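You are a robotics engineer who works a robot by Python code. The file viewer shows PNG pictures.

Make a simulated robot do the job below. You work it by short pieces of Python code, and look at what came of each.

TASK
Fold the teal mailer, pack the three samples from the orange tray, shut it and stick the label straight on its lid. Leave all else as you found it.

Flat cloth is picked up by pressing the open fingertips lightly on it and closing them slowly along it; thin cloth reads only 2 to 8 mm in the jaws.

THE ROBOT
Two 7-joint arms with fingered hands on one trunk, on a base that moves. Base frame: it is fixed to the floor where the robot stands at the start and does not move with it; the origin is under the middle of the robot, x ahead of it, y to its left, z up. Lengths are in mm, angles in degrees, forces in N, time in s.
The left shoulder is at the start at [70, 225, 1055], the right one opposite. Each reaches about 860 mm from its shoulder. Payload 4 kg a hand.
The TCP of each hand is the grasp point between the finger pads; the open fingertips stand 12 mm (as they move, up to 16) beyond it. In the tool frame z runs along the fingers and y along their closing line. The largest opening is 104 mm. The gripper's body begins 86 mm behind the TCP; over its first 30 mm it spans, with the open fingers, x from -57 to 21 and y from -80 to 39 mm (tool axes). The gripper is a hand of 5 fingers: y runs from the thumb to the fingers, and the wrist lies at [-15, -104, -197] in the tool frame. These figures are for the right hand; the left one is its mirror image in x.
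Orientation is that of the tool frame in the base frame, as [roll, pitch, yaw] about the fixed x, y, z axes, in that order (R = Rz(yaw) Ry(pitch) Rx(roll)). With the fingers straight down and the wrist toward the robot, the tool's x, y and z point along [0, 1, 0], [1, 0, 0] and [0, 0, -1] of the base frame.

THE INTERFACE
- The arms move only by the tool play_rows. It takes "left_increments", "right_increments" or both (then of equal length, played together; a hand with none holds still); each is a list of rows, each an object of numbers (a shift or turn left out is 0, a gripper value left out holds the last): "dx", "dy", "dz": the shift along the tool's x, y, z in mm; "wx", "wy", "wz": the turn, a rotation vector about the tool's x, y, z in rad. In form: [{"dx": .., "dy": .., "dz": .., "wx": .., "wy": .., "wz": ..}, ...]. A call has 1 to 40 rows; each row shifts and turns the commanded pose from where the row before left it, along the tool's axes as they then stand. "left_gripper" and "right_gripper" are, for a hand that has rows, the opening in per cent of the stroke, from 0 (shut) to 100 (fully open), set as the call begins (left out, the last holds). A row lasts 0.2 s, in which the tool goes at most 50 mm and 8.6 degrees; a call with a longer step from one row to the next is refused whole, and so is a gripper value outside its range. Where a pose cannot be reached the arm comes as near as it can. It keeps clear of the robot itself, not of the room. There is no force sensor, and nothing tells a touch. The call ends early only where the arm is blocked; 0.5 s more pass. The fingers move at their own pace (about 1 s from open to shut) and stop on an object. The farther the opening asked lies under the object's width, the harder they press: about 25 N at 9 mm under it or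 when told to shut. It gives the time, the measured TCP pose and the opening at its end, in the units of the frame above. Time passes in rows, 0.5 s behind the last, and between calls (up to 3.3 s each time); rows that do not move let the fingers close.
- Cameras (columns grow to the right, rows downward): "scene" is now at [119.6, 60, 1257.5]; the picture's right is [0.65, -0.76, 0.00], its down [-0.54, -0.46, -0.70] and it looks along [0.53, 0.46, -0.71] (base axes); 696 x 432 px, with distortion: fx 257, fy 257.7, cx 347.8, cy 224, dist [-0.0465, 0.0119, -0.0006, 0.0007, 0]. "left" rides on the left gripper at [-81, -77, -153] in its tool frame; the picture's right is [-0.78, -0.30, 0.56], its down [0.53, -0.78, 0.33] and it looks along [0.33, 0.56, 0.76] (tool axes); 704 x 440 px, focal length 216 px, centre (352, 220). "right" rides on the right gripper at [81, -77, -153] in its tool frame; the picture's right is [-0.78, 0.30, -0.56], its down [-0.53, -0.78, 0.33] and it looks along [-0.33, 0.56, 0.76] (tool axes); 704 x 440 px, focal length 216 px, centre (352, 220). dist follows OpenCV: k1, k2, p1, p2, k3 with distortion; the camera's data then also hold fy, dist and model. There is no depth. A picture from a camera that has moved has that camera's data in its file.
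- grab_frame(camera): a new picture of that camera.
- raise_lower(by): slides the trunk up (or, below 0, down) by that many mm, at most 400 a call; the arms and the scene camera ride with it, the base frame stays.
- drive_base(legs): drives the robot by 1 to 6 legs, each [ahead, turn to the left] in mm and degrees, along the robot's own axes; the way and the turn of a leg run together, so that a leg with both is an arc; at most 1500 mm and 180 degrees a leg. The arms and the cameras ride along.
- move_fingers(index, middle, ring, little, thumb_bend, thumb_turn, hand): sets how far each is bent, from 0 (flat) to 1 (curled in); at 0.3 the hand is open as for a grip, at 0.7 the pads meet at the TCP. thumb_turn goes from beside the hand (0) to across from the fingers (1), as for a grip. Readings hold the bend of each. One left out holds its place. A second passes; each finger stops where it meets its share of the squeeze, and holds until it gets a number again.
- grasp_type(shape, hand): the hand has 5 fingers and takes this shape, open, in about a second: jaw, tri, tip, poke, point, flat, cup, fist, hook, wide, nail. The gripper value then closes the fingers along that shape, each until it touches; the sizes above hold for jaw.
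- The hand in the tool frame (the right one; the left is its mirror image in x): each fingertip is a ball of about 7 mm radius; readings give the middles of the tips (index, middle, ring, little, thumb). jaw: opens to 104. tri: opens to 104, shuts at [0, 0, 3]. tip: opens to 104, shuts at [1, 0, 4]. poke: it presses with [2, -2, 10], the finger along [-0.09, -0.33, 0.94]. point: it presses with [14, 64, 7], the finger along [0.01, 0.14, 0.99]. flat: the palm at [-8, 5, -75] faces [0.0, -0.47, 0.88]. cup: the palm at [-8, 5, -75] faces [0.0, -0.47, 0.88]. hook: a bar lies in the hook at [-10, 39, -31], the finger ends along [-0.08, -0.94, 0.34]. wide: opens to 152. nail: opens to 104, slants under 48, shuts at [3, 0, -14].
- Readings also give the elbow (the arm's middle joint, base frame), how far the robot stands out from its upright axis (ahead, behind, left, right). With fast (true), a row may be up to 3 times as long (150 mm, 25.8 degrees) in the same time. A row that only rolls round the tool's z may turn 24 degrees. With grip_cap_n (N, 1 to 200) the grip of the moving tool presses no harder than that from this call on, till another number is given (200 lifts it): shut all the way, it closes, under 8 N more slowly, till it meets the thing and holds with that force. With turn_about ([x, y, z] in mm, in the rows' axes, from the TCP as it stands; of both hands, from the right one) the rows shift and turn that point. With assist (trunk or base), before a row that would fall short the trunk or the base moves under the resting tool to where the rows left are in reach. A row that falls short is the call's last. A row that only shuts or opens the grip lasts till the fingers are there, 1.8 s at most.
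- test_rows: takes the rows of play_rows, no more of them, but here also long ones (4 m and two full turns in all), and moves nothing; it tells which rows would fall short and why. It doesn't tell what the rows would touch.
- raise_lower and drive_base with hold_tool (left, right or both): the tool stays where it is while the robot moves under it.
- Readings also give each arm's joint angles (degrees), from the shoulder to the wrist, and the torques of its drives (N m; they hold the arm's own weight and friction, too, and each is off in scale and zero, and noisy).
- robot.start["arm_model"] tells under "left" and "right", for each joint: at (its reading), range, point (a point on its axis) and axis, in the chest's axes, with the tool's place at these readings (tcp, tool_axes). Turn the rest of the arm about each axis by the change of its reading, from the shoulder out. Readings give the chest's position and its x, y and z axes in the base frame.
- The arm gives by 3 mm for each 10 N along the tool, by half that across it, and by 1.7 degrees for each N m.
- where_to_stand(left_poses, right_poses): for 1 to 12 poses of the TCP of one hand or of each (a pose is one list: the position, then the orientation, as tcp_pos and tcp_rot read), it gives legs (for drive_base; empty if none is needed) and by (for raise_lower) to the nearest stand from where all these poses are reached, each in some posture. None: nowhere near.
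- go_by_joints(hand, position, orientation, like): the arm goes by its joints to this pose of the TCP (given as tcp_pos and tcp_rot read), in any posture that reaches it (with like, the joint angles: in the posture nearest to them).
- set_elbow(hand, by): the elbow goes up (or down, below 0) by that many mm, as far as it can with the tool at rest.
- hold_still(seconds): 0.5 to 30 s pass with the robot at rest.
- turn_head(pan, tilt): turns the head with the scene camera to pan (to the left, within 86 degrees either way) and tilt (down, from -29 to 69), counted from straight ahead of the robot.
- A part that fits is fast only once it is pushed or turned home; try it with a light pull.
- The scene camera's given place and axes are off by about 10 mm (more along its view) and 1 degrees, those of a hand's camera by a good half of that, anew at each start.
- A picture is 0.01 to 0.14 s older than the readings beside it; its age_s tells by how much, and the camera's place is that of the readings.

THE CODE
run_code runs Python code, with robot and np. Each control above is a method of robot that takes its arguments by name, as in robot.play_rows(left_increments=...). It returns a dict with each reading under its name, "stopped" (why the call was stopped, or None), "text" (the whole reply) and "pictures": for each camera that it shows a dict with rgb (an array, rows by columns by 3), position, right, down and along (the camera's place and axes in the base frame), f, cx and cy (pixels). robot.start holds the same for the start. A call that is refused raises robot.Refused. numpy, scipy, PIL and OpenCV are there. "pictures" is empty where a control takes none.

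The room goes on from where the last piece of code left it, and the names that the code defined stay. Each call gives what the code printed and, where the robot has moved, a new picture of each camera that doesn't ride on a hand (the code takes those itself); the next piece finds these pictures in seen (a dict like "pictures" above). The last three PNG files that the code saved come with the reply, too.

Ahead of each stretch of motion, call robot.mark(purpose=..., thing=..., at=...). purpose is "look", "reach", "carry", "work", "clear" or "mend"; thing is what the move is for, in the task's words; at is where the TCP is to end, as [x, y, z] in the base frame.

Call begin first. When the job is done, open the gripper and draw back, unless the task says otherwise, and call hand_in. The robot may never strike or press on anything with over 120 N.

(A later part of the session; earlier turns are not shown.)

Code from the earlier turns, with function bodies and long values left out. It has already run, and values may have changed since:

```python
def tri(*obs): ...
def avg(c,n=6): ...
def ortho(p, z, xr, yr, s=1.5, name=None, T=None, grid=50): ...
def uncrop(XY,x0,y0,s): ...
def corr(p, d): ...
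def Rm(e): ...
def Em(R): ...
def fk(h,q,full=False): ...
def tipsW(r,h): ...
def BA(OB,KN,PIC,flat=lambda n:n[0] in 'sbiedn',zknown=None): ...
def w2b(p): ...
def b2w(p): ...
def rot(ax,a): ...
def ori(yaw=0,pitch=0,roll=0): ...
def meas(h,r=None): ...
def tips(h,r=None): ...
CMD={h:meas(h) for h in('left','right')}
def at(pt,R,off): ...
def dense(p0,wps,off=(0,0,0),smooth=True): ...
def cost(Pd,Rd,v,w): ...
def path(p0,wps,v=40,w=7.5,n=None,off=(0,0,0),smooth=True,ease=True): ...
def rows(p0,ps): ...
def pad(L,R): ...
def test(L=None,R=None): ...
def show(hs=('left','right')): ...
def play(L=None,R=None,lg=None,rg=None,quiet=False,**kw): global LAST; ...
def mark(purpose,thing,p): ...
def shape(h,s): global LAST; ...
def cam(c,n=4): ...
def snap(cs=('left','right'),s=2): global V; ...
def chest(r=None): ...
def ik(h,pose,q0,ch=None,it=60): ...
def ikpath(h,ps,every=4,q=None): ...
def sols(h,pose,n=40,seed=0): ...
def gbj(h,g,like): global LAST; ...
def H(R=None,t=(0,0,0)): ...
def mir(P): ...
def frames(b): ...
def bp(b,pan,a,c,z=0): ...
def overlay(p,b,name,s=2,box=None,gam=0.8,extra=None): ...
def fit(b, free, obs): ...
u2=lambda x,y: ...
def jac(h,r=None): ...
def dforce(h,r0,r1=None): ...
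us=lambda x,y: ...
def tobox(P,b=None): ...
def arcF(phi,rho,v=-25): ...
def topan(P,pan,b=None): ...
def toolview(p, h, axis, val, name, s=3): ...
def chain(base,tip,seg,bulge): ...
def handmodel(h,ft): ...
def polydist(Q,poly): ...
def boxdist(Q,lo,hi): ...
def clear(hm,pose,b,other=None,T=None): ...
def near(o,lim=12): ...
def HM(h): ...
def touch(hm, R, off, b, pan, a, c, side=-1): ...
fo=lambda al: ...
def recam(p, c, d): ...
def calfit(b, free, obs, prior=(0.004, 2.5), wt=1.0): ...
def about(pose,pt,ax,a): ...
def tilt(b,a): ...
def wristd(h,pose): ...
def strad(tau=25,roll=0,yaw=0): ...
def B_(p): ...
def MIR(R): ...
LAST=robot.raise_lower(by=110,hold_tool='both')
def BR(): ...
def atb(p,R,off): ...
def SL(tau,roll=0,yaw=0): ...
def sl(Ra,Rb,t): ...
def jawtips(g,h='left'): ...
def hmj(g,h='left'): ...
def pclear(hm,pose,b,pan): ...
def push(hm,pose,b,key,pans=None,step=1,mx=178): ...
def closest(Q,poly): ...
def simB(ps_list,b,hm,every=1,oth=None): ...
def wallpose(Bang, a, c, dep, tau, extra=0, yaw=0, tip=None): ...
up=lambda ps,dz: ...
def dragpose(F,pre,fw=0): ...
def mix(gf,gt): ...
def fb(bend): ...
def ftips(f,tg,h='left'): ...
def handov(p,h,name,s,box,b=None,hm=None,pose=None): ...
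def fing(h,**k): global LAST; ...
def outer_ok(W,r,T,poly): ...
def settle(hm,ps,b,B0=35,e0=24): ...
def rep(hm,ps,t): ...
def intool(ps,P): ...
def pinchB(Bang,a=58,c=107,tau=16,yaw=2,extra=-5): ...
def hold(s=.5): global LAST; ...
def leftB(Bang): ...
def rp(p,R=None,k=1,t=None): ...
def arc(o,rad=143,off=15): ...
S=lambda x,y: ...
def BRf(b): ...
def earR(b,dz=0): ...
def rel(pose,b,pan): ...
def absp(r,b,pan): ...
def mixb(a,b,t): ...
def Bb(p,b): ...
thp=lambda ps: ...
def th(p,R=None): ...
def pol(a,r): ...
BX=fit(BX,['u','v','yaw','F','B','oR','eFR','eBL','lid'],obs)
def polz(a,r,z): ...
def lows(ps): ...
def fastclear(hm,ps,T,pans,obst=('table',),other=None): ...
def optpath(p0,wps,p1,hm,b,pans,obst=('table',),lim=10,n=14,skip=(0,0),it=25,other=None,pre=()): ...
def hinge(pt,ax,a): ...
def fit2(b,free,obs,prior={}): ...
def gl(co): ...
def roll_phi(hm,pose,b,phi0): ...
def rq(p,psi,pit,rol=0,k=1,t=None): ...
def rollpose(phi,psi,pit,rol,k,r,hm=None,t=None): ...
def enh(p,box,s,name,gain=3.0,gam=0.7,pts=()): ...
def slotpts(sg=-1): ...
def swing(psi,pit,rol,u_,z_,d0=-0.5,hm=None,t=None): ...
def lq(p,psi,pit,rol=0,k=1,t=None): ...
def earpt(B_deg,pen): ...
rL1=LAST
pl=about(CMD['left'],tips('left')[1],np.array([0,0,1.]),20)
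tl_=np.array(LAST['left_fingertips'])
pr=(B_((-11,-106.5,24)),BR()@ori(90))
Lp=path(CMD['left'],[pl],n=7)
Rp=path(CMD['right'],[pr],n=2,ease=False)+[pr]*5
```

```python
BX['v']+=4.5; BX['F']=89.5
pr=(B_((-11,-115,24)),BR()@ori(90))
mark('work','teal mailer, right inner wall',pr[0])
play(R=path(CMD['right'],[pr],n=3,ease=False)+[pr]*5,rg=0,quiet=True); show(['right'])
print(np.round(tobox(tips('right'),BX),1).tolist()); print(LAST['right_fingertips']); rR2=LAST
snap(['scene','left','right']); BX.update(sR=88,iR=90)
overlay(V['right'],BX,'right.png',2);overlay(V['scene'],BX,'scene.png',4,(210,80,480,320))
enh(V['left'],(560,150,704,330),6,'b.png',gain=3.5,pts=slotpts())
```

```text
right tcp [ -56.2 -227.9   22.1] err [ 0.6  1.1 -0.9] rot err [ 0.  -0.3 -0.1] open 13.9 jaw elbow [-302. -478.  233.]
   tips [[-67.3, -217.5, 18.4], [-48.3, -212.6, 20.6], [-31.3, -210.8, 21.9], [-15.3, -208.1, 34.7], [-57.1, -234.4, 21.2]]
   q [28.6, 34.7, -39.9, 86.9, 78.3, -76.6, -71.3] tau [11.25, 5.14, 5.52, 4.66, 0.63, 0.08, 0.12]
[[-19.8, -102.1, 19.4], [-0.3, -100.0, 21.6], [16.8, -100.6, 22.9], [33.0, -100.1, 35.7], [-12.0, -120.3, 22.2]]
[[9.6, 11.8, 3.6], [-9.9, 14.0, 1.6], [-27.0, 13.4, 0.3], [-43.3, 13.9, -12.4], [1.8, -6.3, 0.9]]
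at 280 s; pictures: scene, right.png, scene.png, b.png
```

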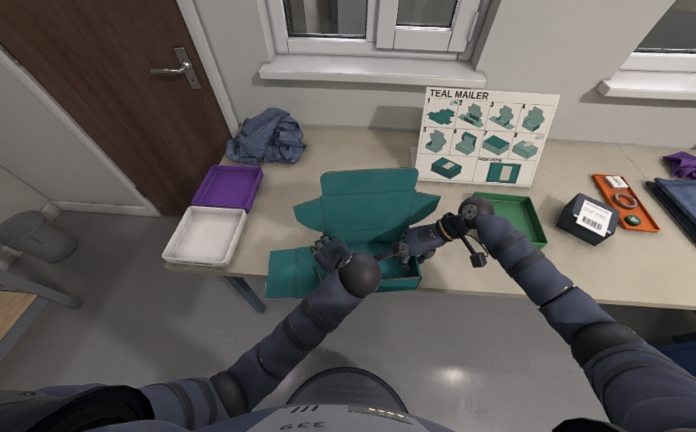

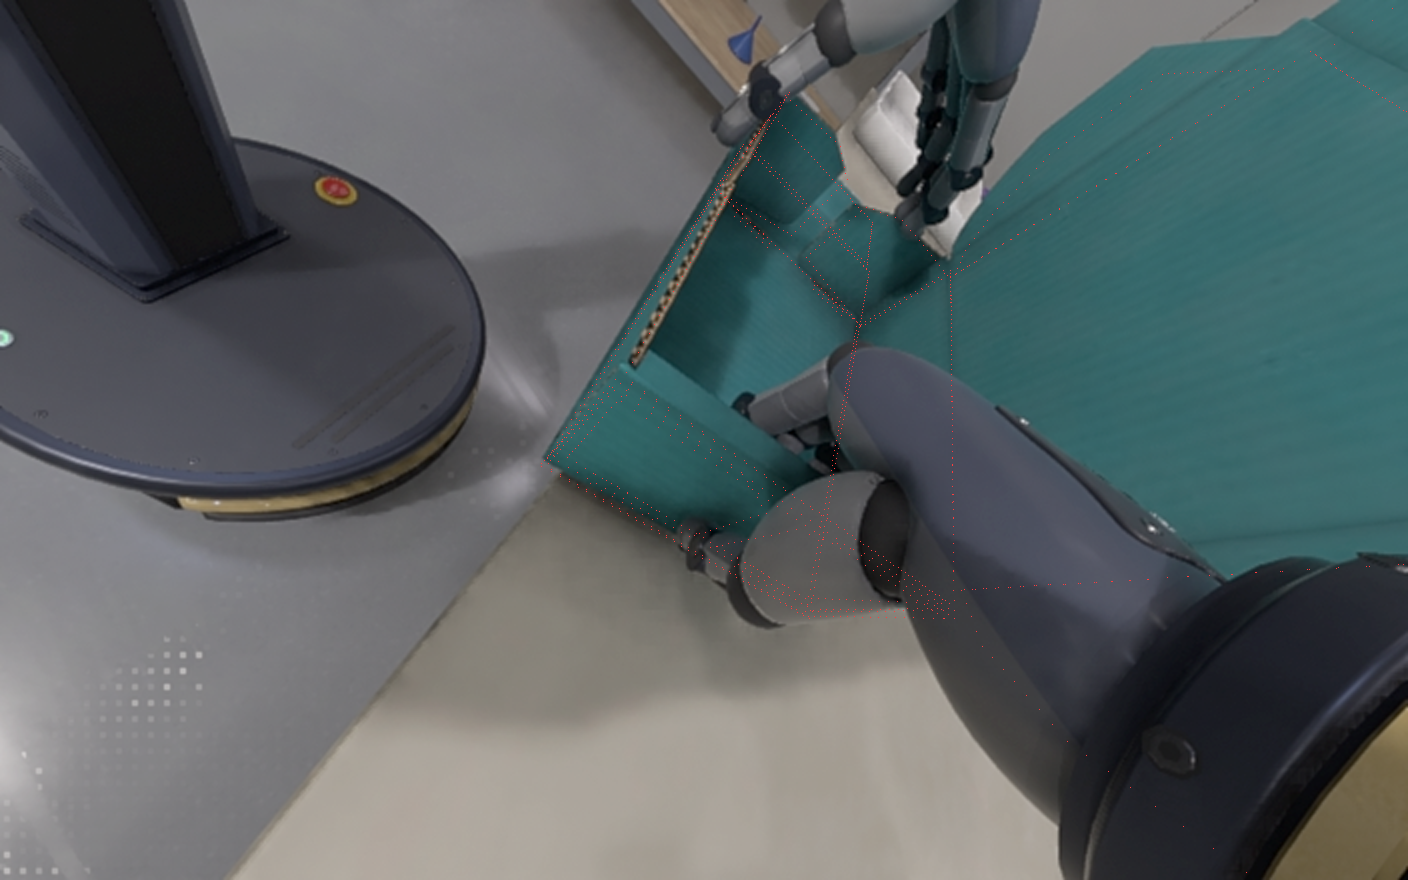

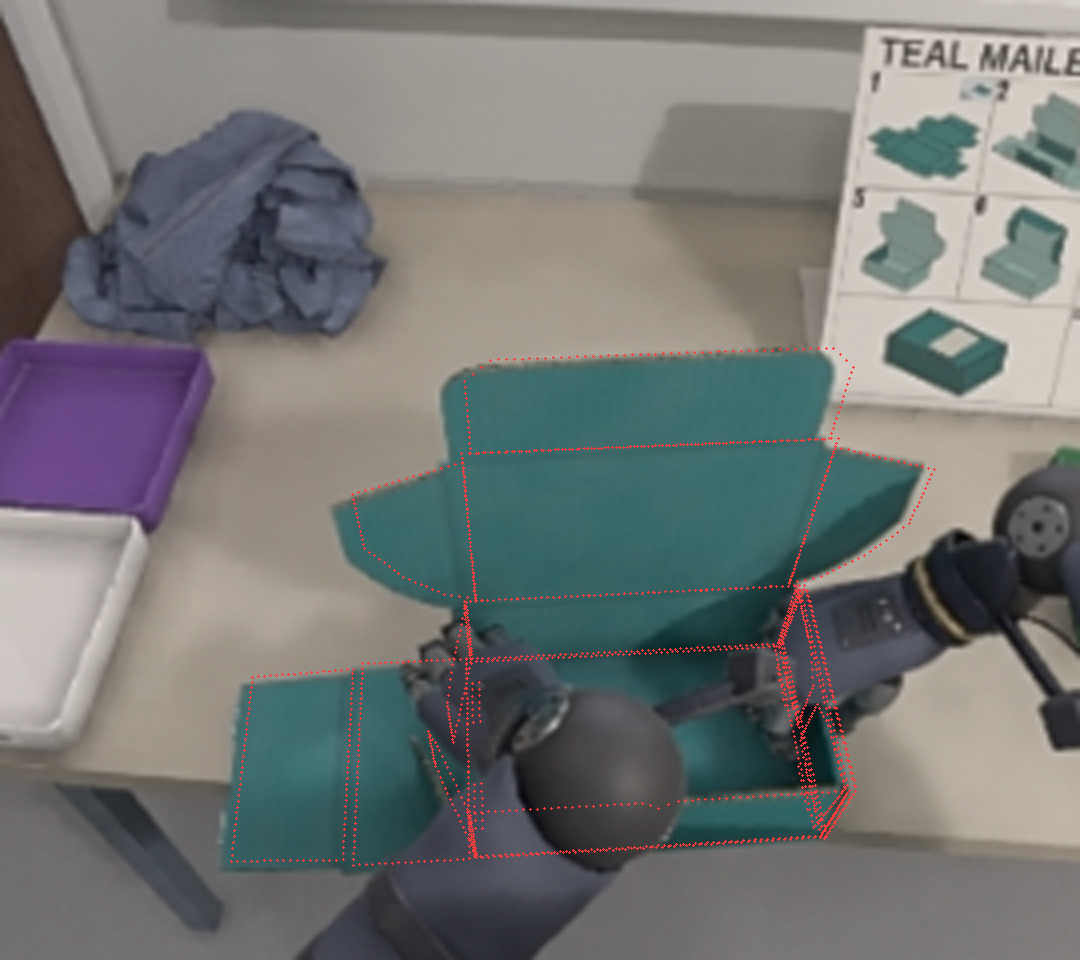

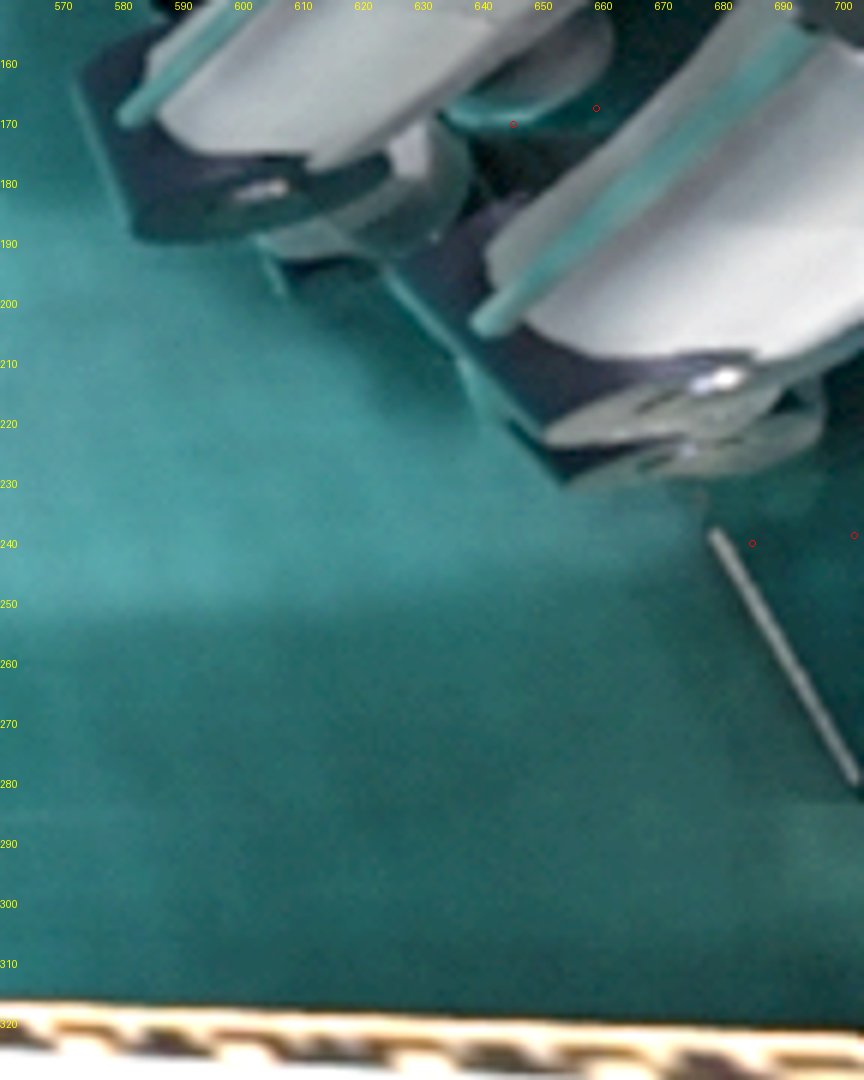

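```python
pr0=CMD['right']
pr=(pr0[0]+BR()@np.array([0,-2,-14.]),pr0[1])
play(R=path(pr0,[pr],n=6),quiet=True); show(['right']); dforce('right',rR2)
print(np.round(tobox(tips('right'),BX),1).tolist()); print(LAST['right_fingertips'])
snap(['scene','left','right'])
overlay(V['right'],BX,'right.png',2);overlay(V['scene'],BX,'scene.png',4,(210,80,480,320))
enh(V['left'],(560,150,704,330),6,'b.png',gain=3.5,pts=slotpts())
```

```text
right tcp [ -56.9 -229.1   16.8] err [-0.4  1.9  7.8] rot err [ 0.3 -0.6  0. ] open 12.9 jaw elbow [-302. -478.  229.]
   tips [[-68.0, -219.6, 12.6], [-49.0, -214.9, 15.7], [-31.7, -212.2, 18.7], [-16.8, -210.3, 29.8], [-57.5, -235.3, 16.2]]
   q [28.2, 34.5, -39.8, 85.8, 78.6, -76.0, -72.8] tau [6.43, 6.13, 2.22, 0.2, -1.65, 0.35, -0.24]
right dF on hand [-3.9  0.3 17.3] dtau [-4.82  0.99 -3.3  -4.46 -2.28  0.27 -0.36]
[[-20.7, -104.1, 13.6], [-1.3, -102.1, 16.7], [16.2, -101.9, 19.7], [31.2, -102.1, 30.8], [-12.6, -121.1, 17.2]]
[[9.7, 11.0, 4.1], [-9.8, 13.0, 1.2], [-27.3, 13.2, -1.6], [-42.4, 13.0, -12.5], [1.5, -6.0, 0.6]]
at 282 s; pictures: scene, right.png, scene.png, b.png
```

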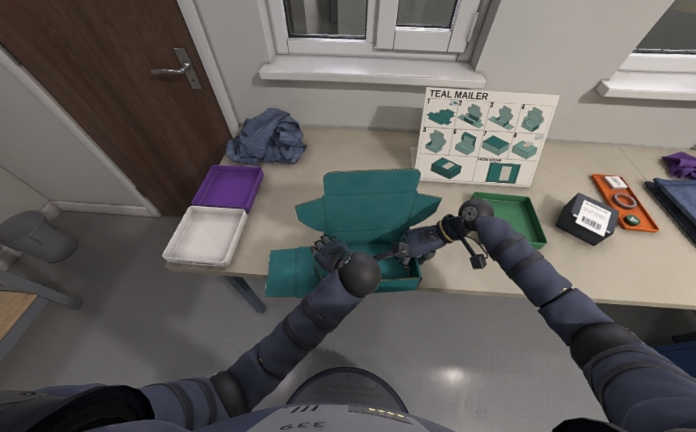

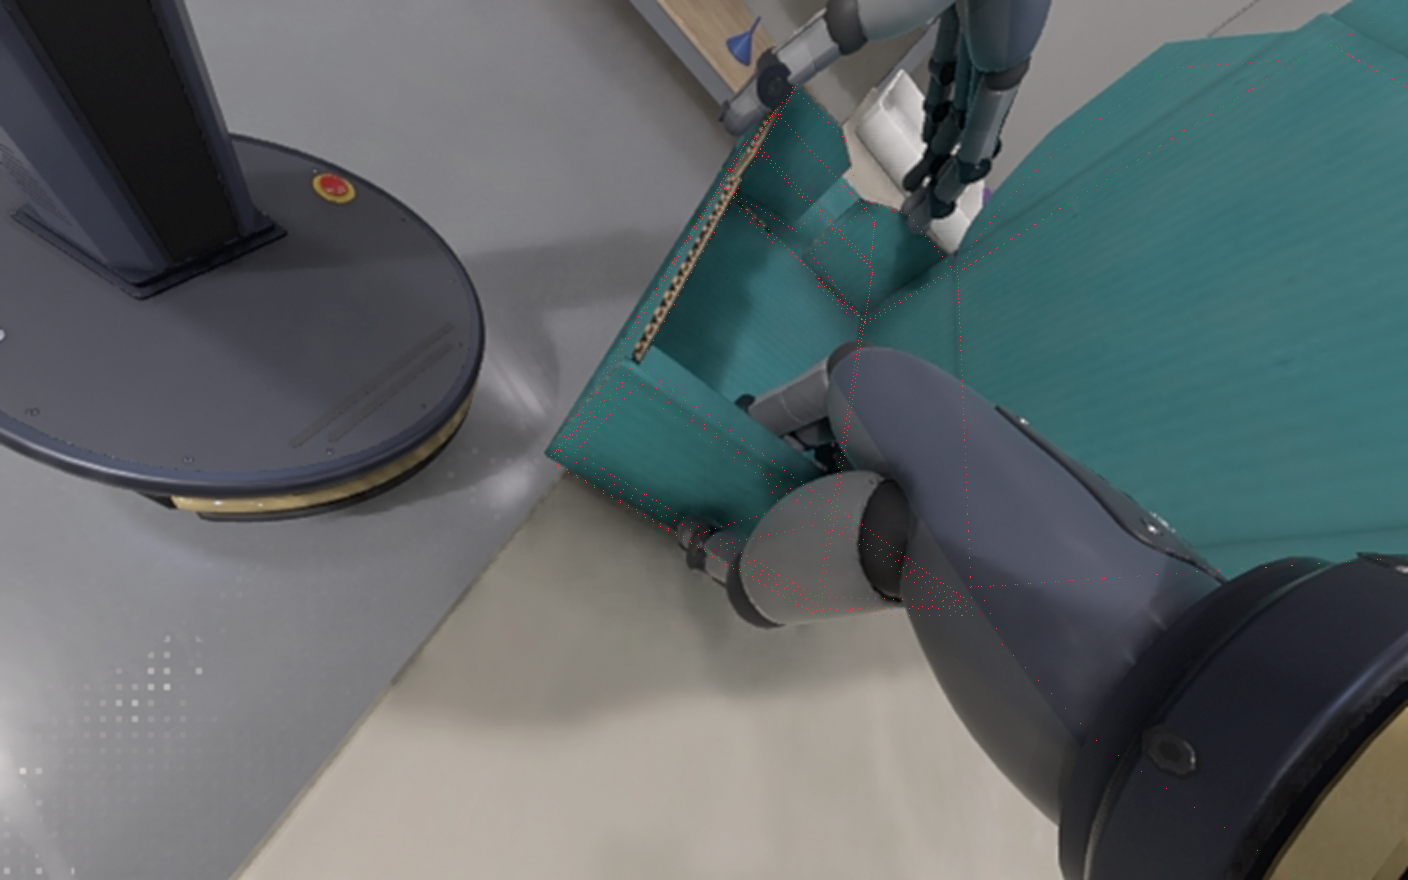

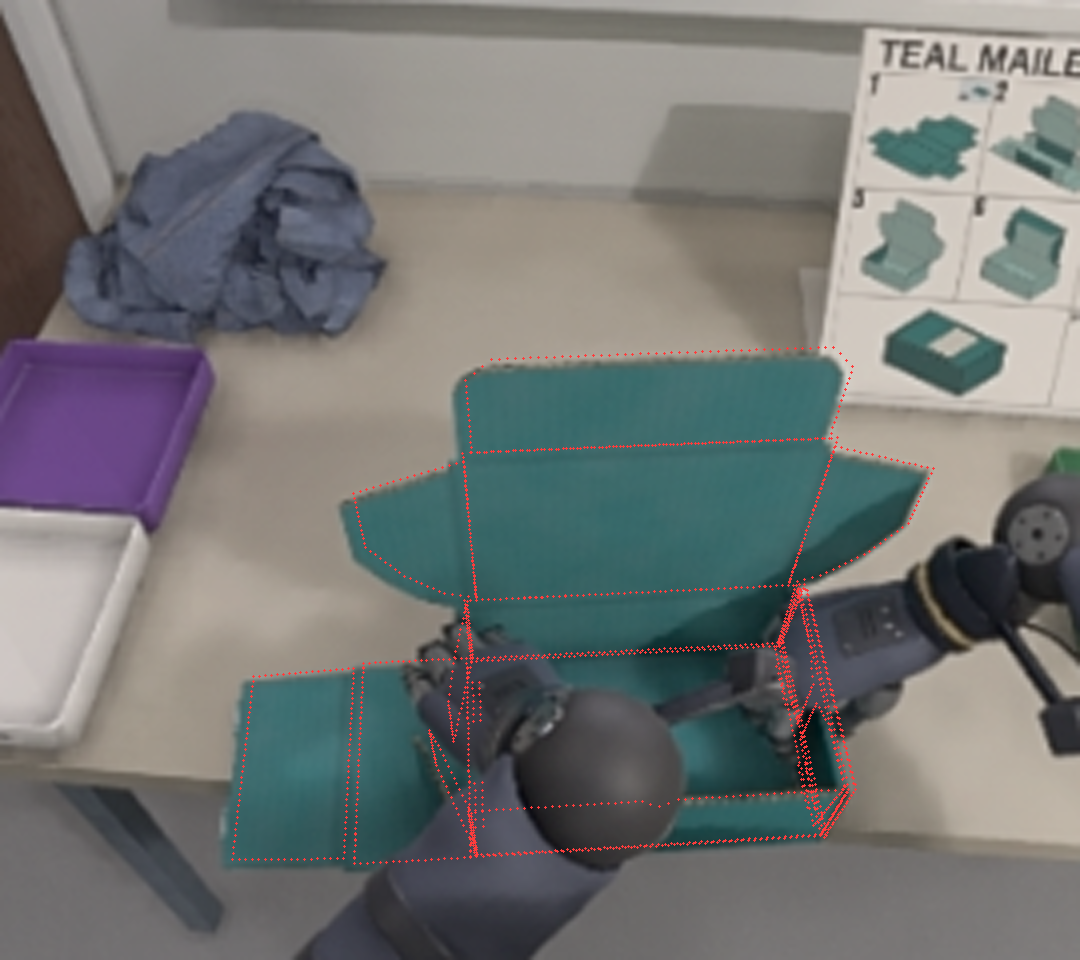

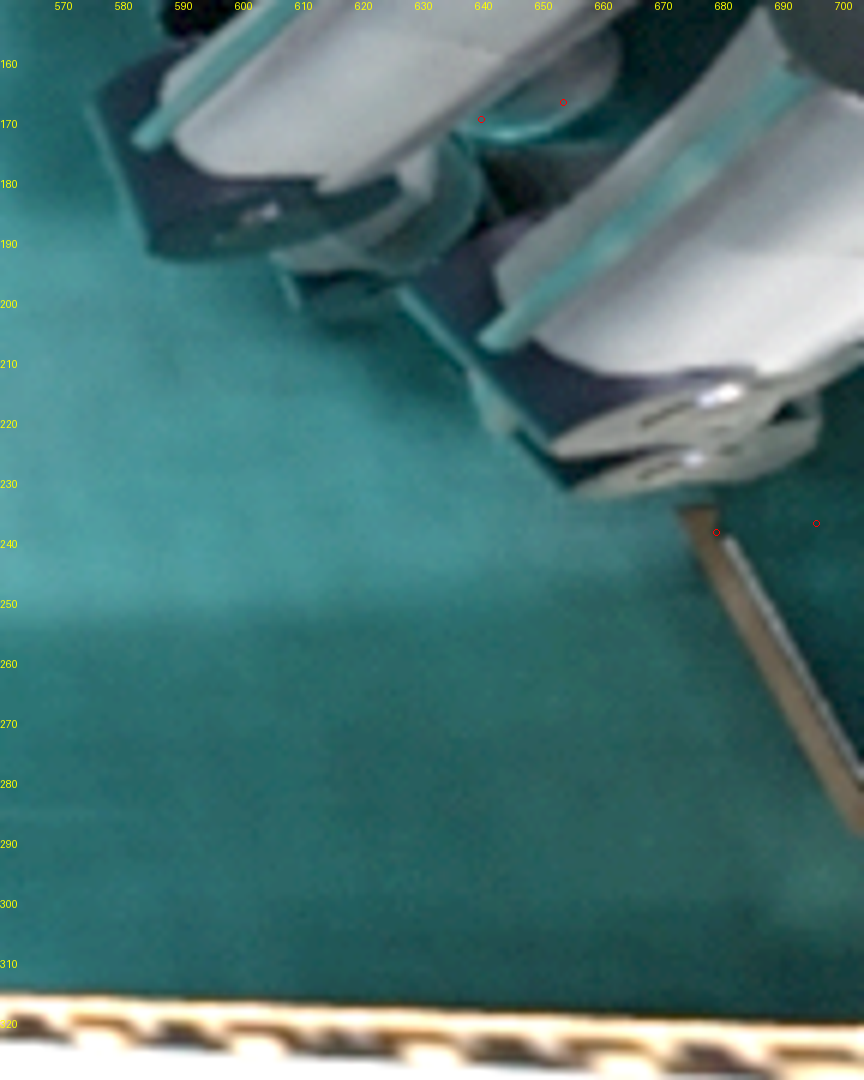

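```python
pr1=CMD['right']; pr2=up(pr1,-4); mR=meas('right'); pr3=(mR[0]+[0,0,0.5],pr1[1])
play(R=[up(pr1,-2),pr2,pr2,up(pr1,2),pr3],quiet=True)
print(np.round(tobox(tips('right'),BX),1).tolist())
mark('clear','teal mailer, right wall',up(pr3,25)[0])
play(R=[pr3,pr3]+path(pr3,[up(pr3,25)],n=2),rg=38,quiet=True); show(['right'])
print(np.round(tobox(tips('right'),BX),1).tolist())
snap(['scene','left','right'])
overlay(V['right'],BX,'right.png',2);overlay(V['scene'],BX,'scene.png',4,(210,80,480,320))
enh(V['left'],(500,100,704,330),4,'b.png',gain=3.5,pts=slotpts())
```

```text
[[-17.6, -103.2, 15.3], [-1.5, -103.0, 16.7], [14.8, -102.8, 18.8], [29.9, -104.3, 31.2], [-13.2, -121.9, 19.3]]
right tcp [ -56.8 -230.1   42.5] err [ 0.  -0.9  0.2] rot err [ 0.  -0.3  0.2] open 38.6 jaw elbow [-297. -484.  240.]
   tips [[-66.4, -204.6, 38.6], [-50.9, -202.0, 38.4], [-34.1, -197.8, 42.4], [-18.4, -195.3, 54.6], [-52.1, -256.8, 39.5]]
   q [29.4, 35.8, -39.2, 89.8, 79.0, -78.3, -68.9] tau [11.02, 5.52, 5.44, 3.55, 0.41, 0.1, 0.05]
[[-17.1, -89.5, 39.6], [-1.4, -89.1, 39.4], [15.8, -87.3, 43.4], [31.7, -87.1, 55.6], [-10.3, -143.1, 40.5]]
at 285 s; pictures: scene, right.png, scene.png, b.png
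```

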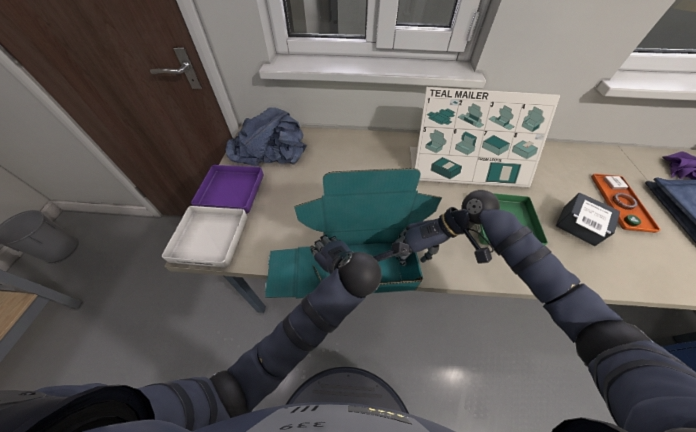

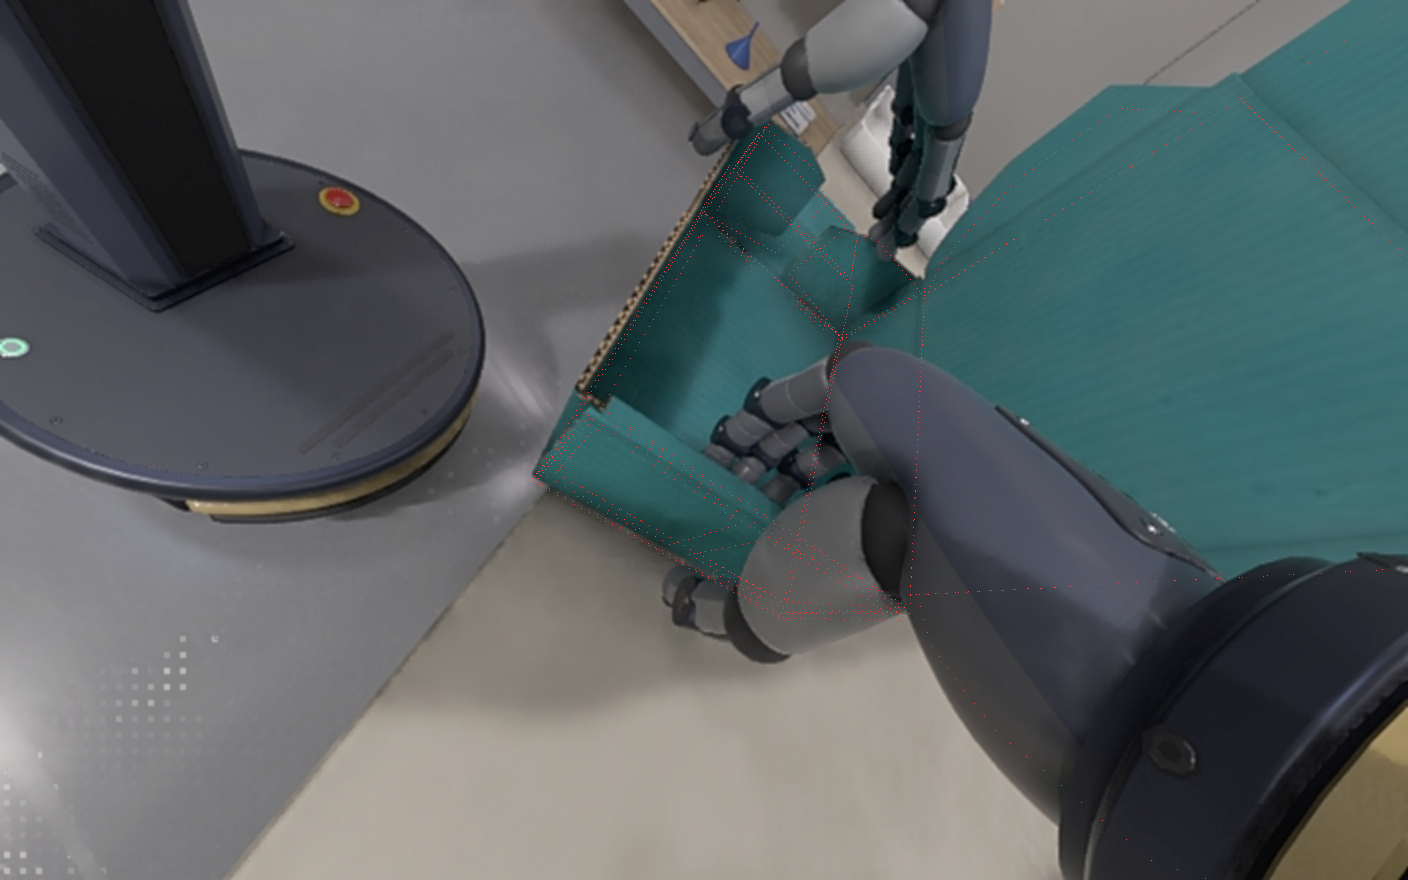

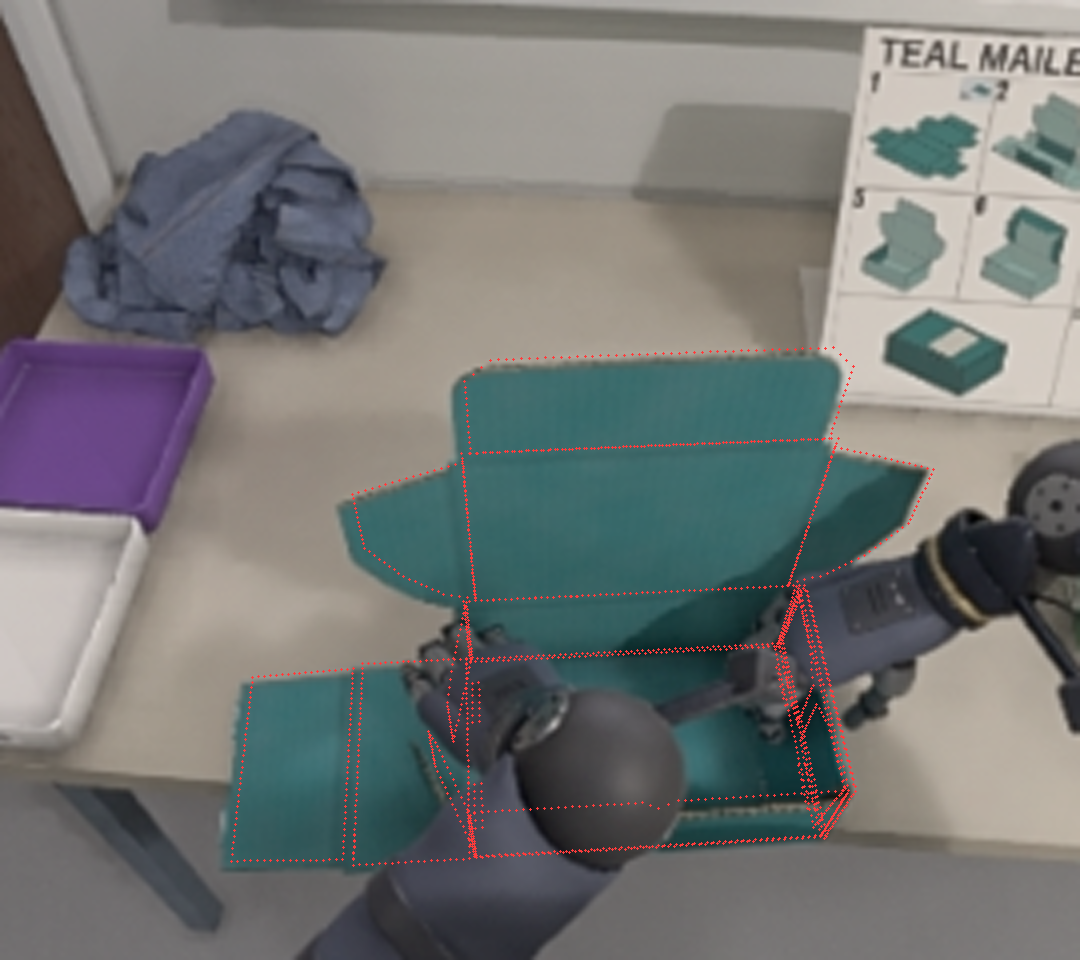

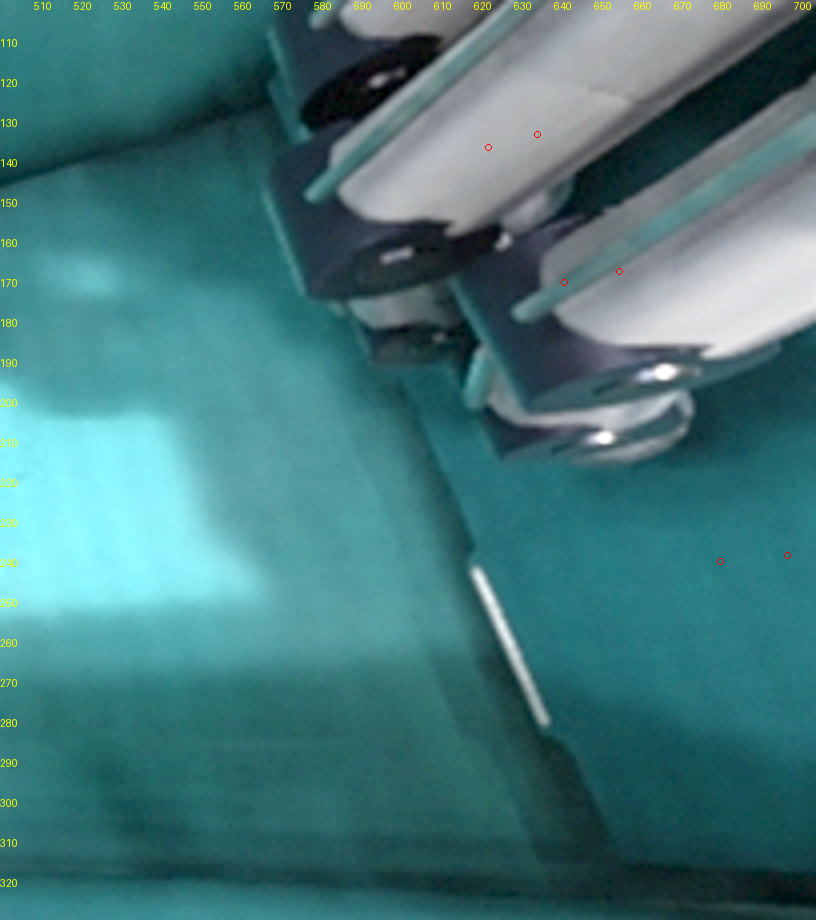

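```python
print(LAST['left_fingertips'],LAST['left_bend']); print(np.round(tobox(tips('left'),BX),1).tolist())
overlay(V['left'],BX,'left.png',2)
enh(V['right'],(320,0,500,150),6,'b.png',gain=1.5)
```

```text
[[-5.6, 75.5, -8.6], [10.6, 76.8, -6.6], [26.8, 76.4, -12.6], [43.5, 72.1, -31.7], [9.2, -58.7, 0.1]] [0.2, 0.21, 0.18, 0.07, 0.34, 1.0]
[[32.9, 105.5, 75.7], [27.7, 120.9, 73.8], [20.8, 135.6, 79.9], [10.1, 149.0, 99.0], [-96.0, 65.6, 65.9]]
at 285 s; pictures: left.png, b.png
```

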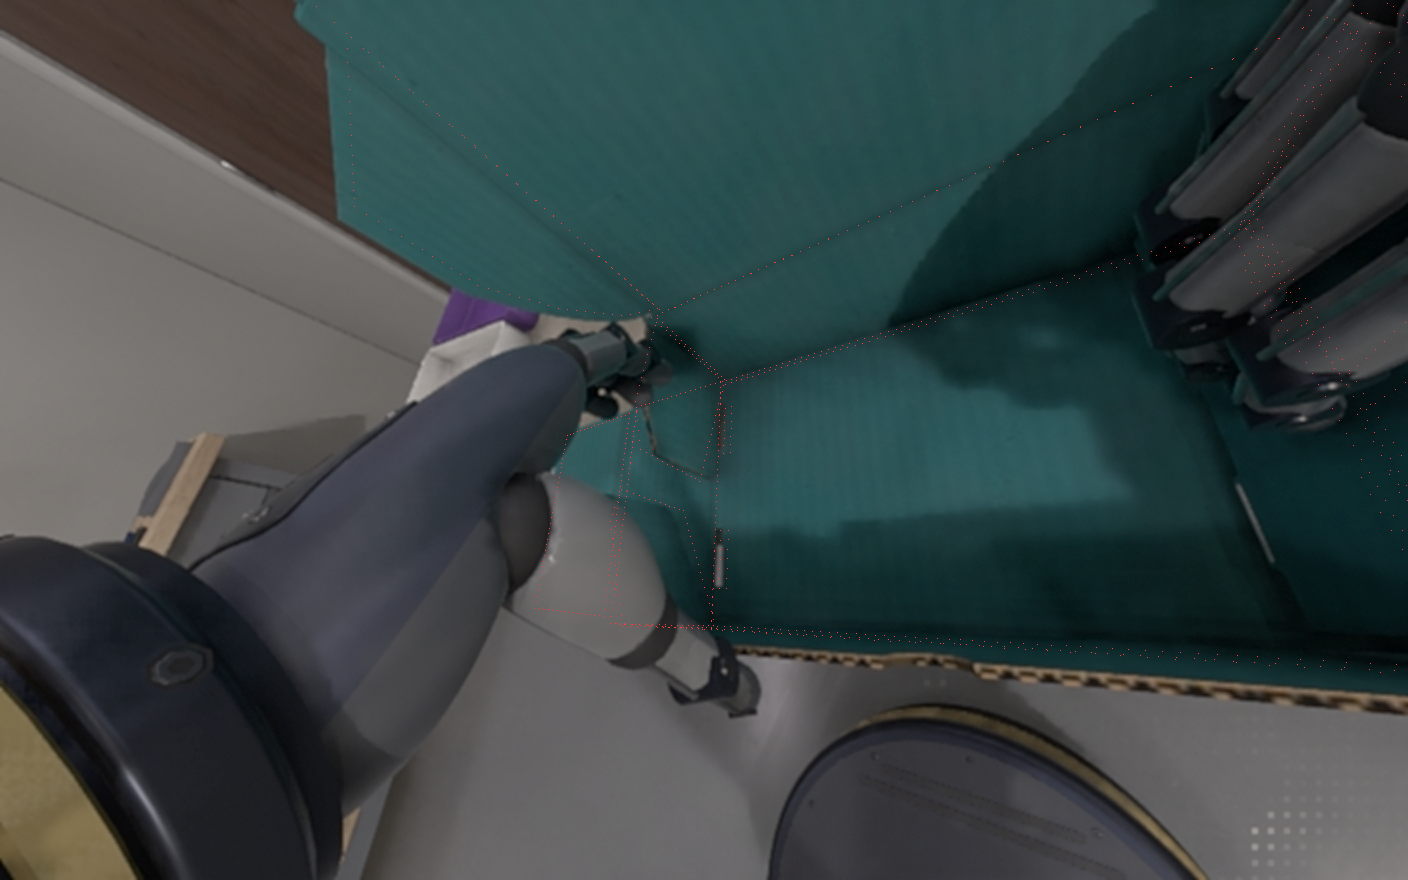

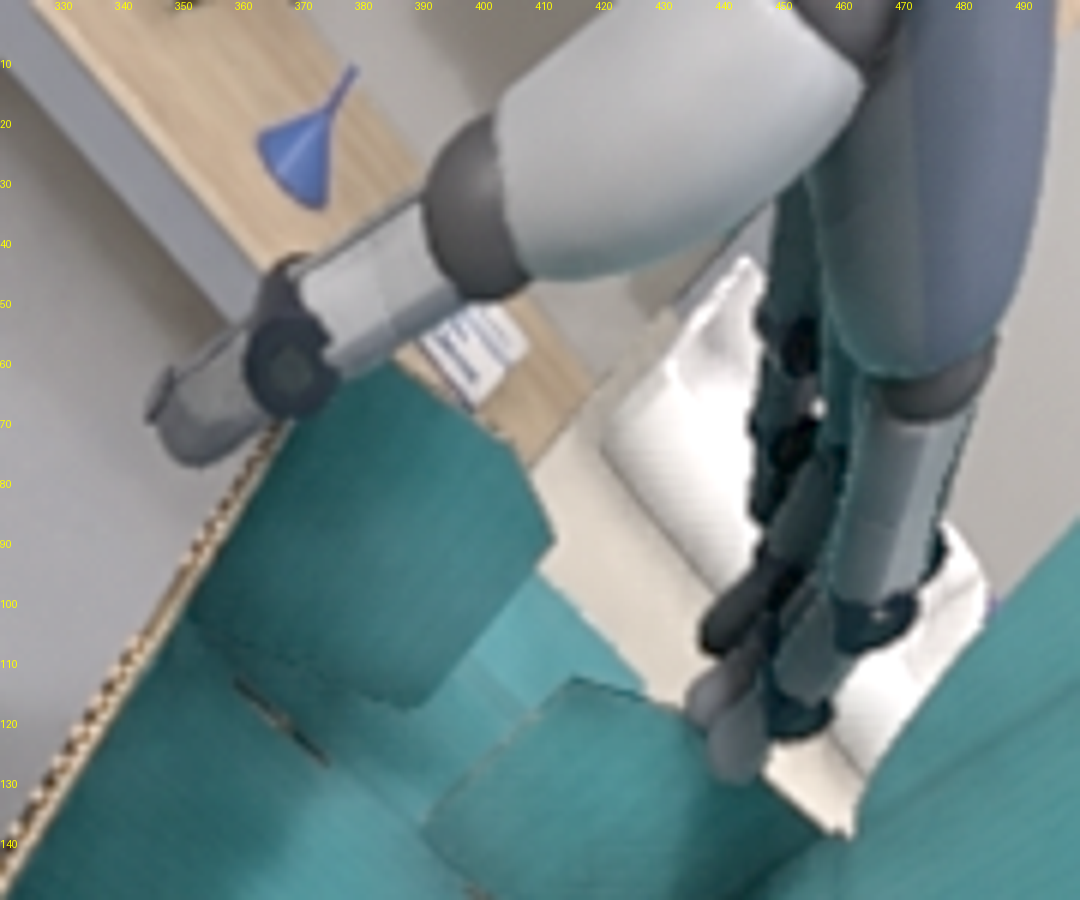

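```python
BX['v']+=4.3; BX['u']-=0.6
pl=about(CMD['left'],tips('left')[1],np.array([0,0,1.]),11)
tl_=np.array(LAST['left_fingertips']); print(np.round(tobox((pl[1]@tl_.T).T+pl[0],BX),1).tolist())
pr=(B_((-8,-116,26)),BR()@ori(90))
Lp=path(CMD['left'],[pl],n=4); Rp=path(CMD['right'],[pr],n=4)
test(L=Lp,R=Rp)
mark('mend','teal mailer, right inner wall',pr[0])
play(L=Lp,R=Rp,quiet=True); show()
print(np.round(tobox(tips('left'),BX),1).tolist());print(np.round(tobox(tips('right'),BX),1).tolist())
snap(['scene','left','right']); BX.update(F=88,sR=78,iR=78)
overlay(V['left'],BX,'left.png',2)
overlay(V['right'],BX,'right.png',2);overlay(V['scene'],BX,'scene.png',4,(210,80,480,320))
```

```text
[[35.8, 103.5, 69.5], [27.6, 117.5, 67.6], [18.0, 130.5, 73.8], [5.2, 141.7, 93.0], [-82.7, 38.7, 62.0]]
4 rows: every row is in reach
left fingertips at the last pose, as now bent (base frame): [[539.0, 360.0, 856.0], [525.0, 368.0, 854.0], [511.0, 378.0, 859.0], [494.0, 382.0, 880.0], [457.0, 252.0, 849.0]]
right fingertips at the last pose, as now bent (base frame): [[575.0, 166.0, 807.0], [590.0, 173.0, 807.0], [605.0, 181.0, 811.0], [618.0, 188.0, 823.0], [603.0, 119.0, 808.0]]
left tcp [-101.7  -50.3   65.1] err [-0.8 -1.1  4.5] rot err [ 0.4 -0.7 -0.4] open 121.9 fingers elbow [-370.  113.  153.]
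   tips [[-42.5, -3.3, 74.1], [-52.5, 9.5, 72.2], [-63.8, 21.1, 78.2], [-78.3, 30.3, 97.4], [-154.7, -79.4, 65.5]]
   q [13.2, -3.3, -49.5, 103.3, -32.0, -111.8, 77.7] tau [7.19, -6.5, 0.99, 2.36, 0.27, 0.0, 0.01]
right tcp [ -53.8 -225.3   25.5] err [ 0.4 -0.1  0.5] rot err [ 0.  -0.3  0.1] open 37.8 jaw elbow [-299. -476.  232.]
   tips [[-64.1, -199.3, 20.4], [-46.4, -197.4, 21.4], [-31.1, -193.2, 25.4], [-15.4, -190.7, 37.6], [-49.2, -252.0, 22.5]]
   q [29.1, 34.3, -39.9, 86.7, 78.3, -77.0, -71.1] tau [10.89, 4.49, 5.0, 3.97, 0.36, 0.22, 0.07]
[[35.0, 102.1, 75.1], [26.8, 116.2, 73.2], [17.3, 129.2, 79.2], [4.3, 140.4, 98.4], [-86.9, 42.6, 66.5]]
[[-14.1, -88.9, 21.4], [3.7, -89.5, 22.4], [19.5, -87.5, 26.4], [35.4, -87.2, 38.6], [-6.7, -143.2, 23.5]]
at 286 s; pictures: scene, left.png, right.png, scene.png
```

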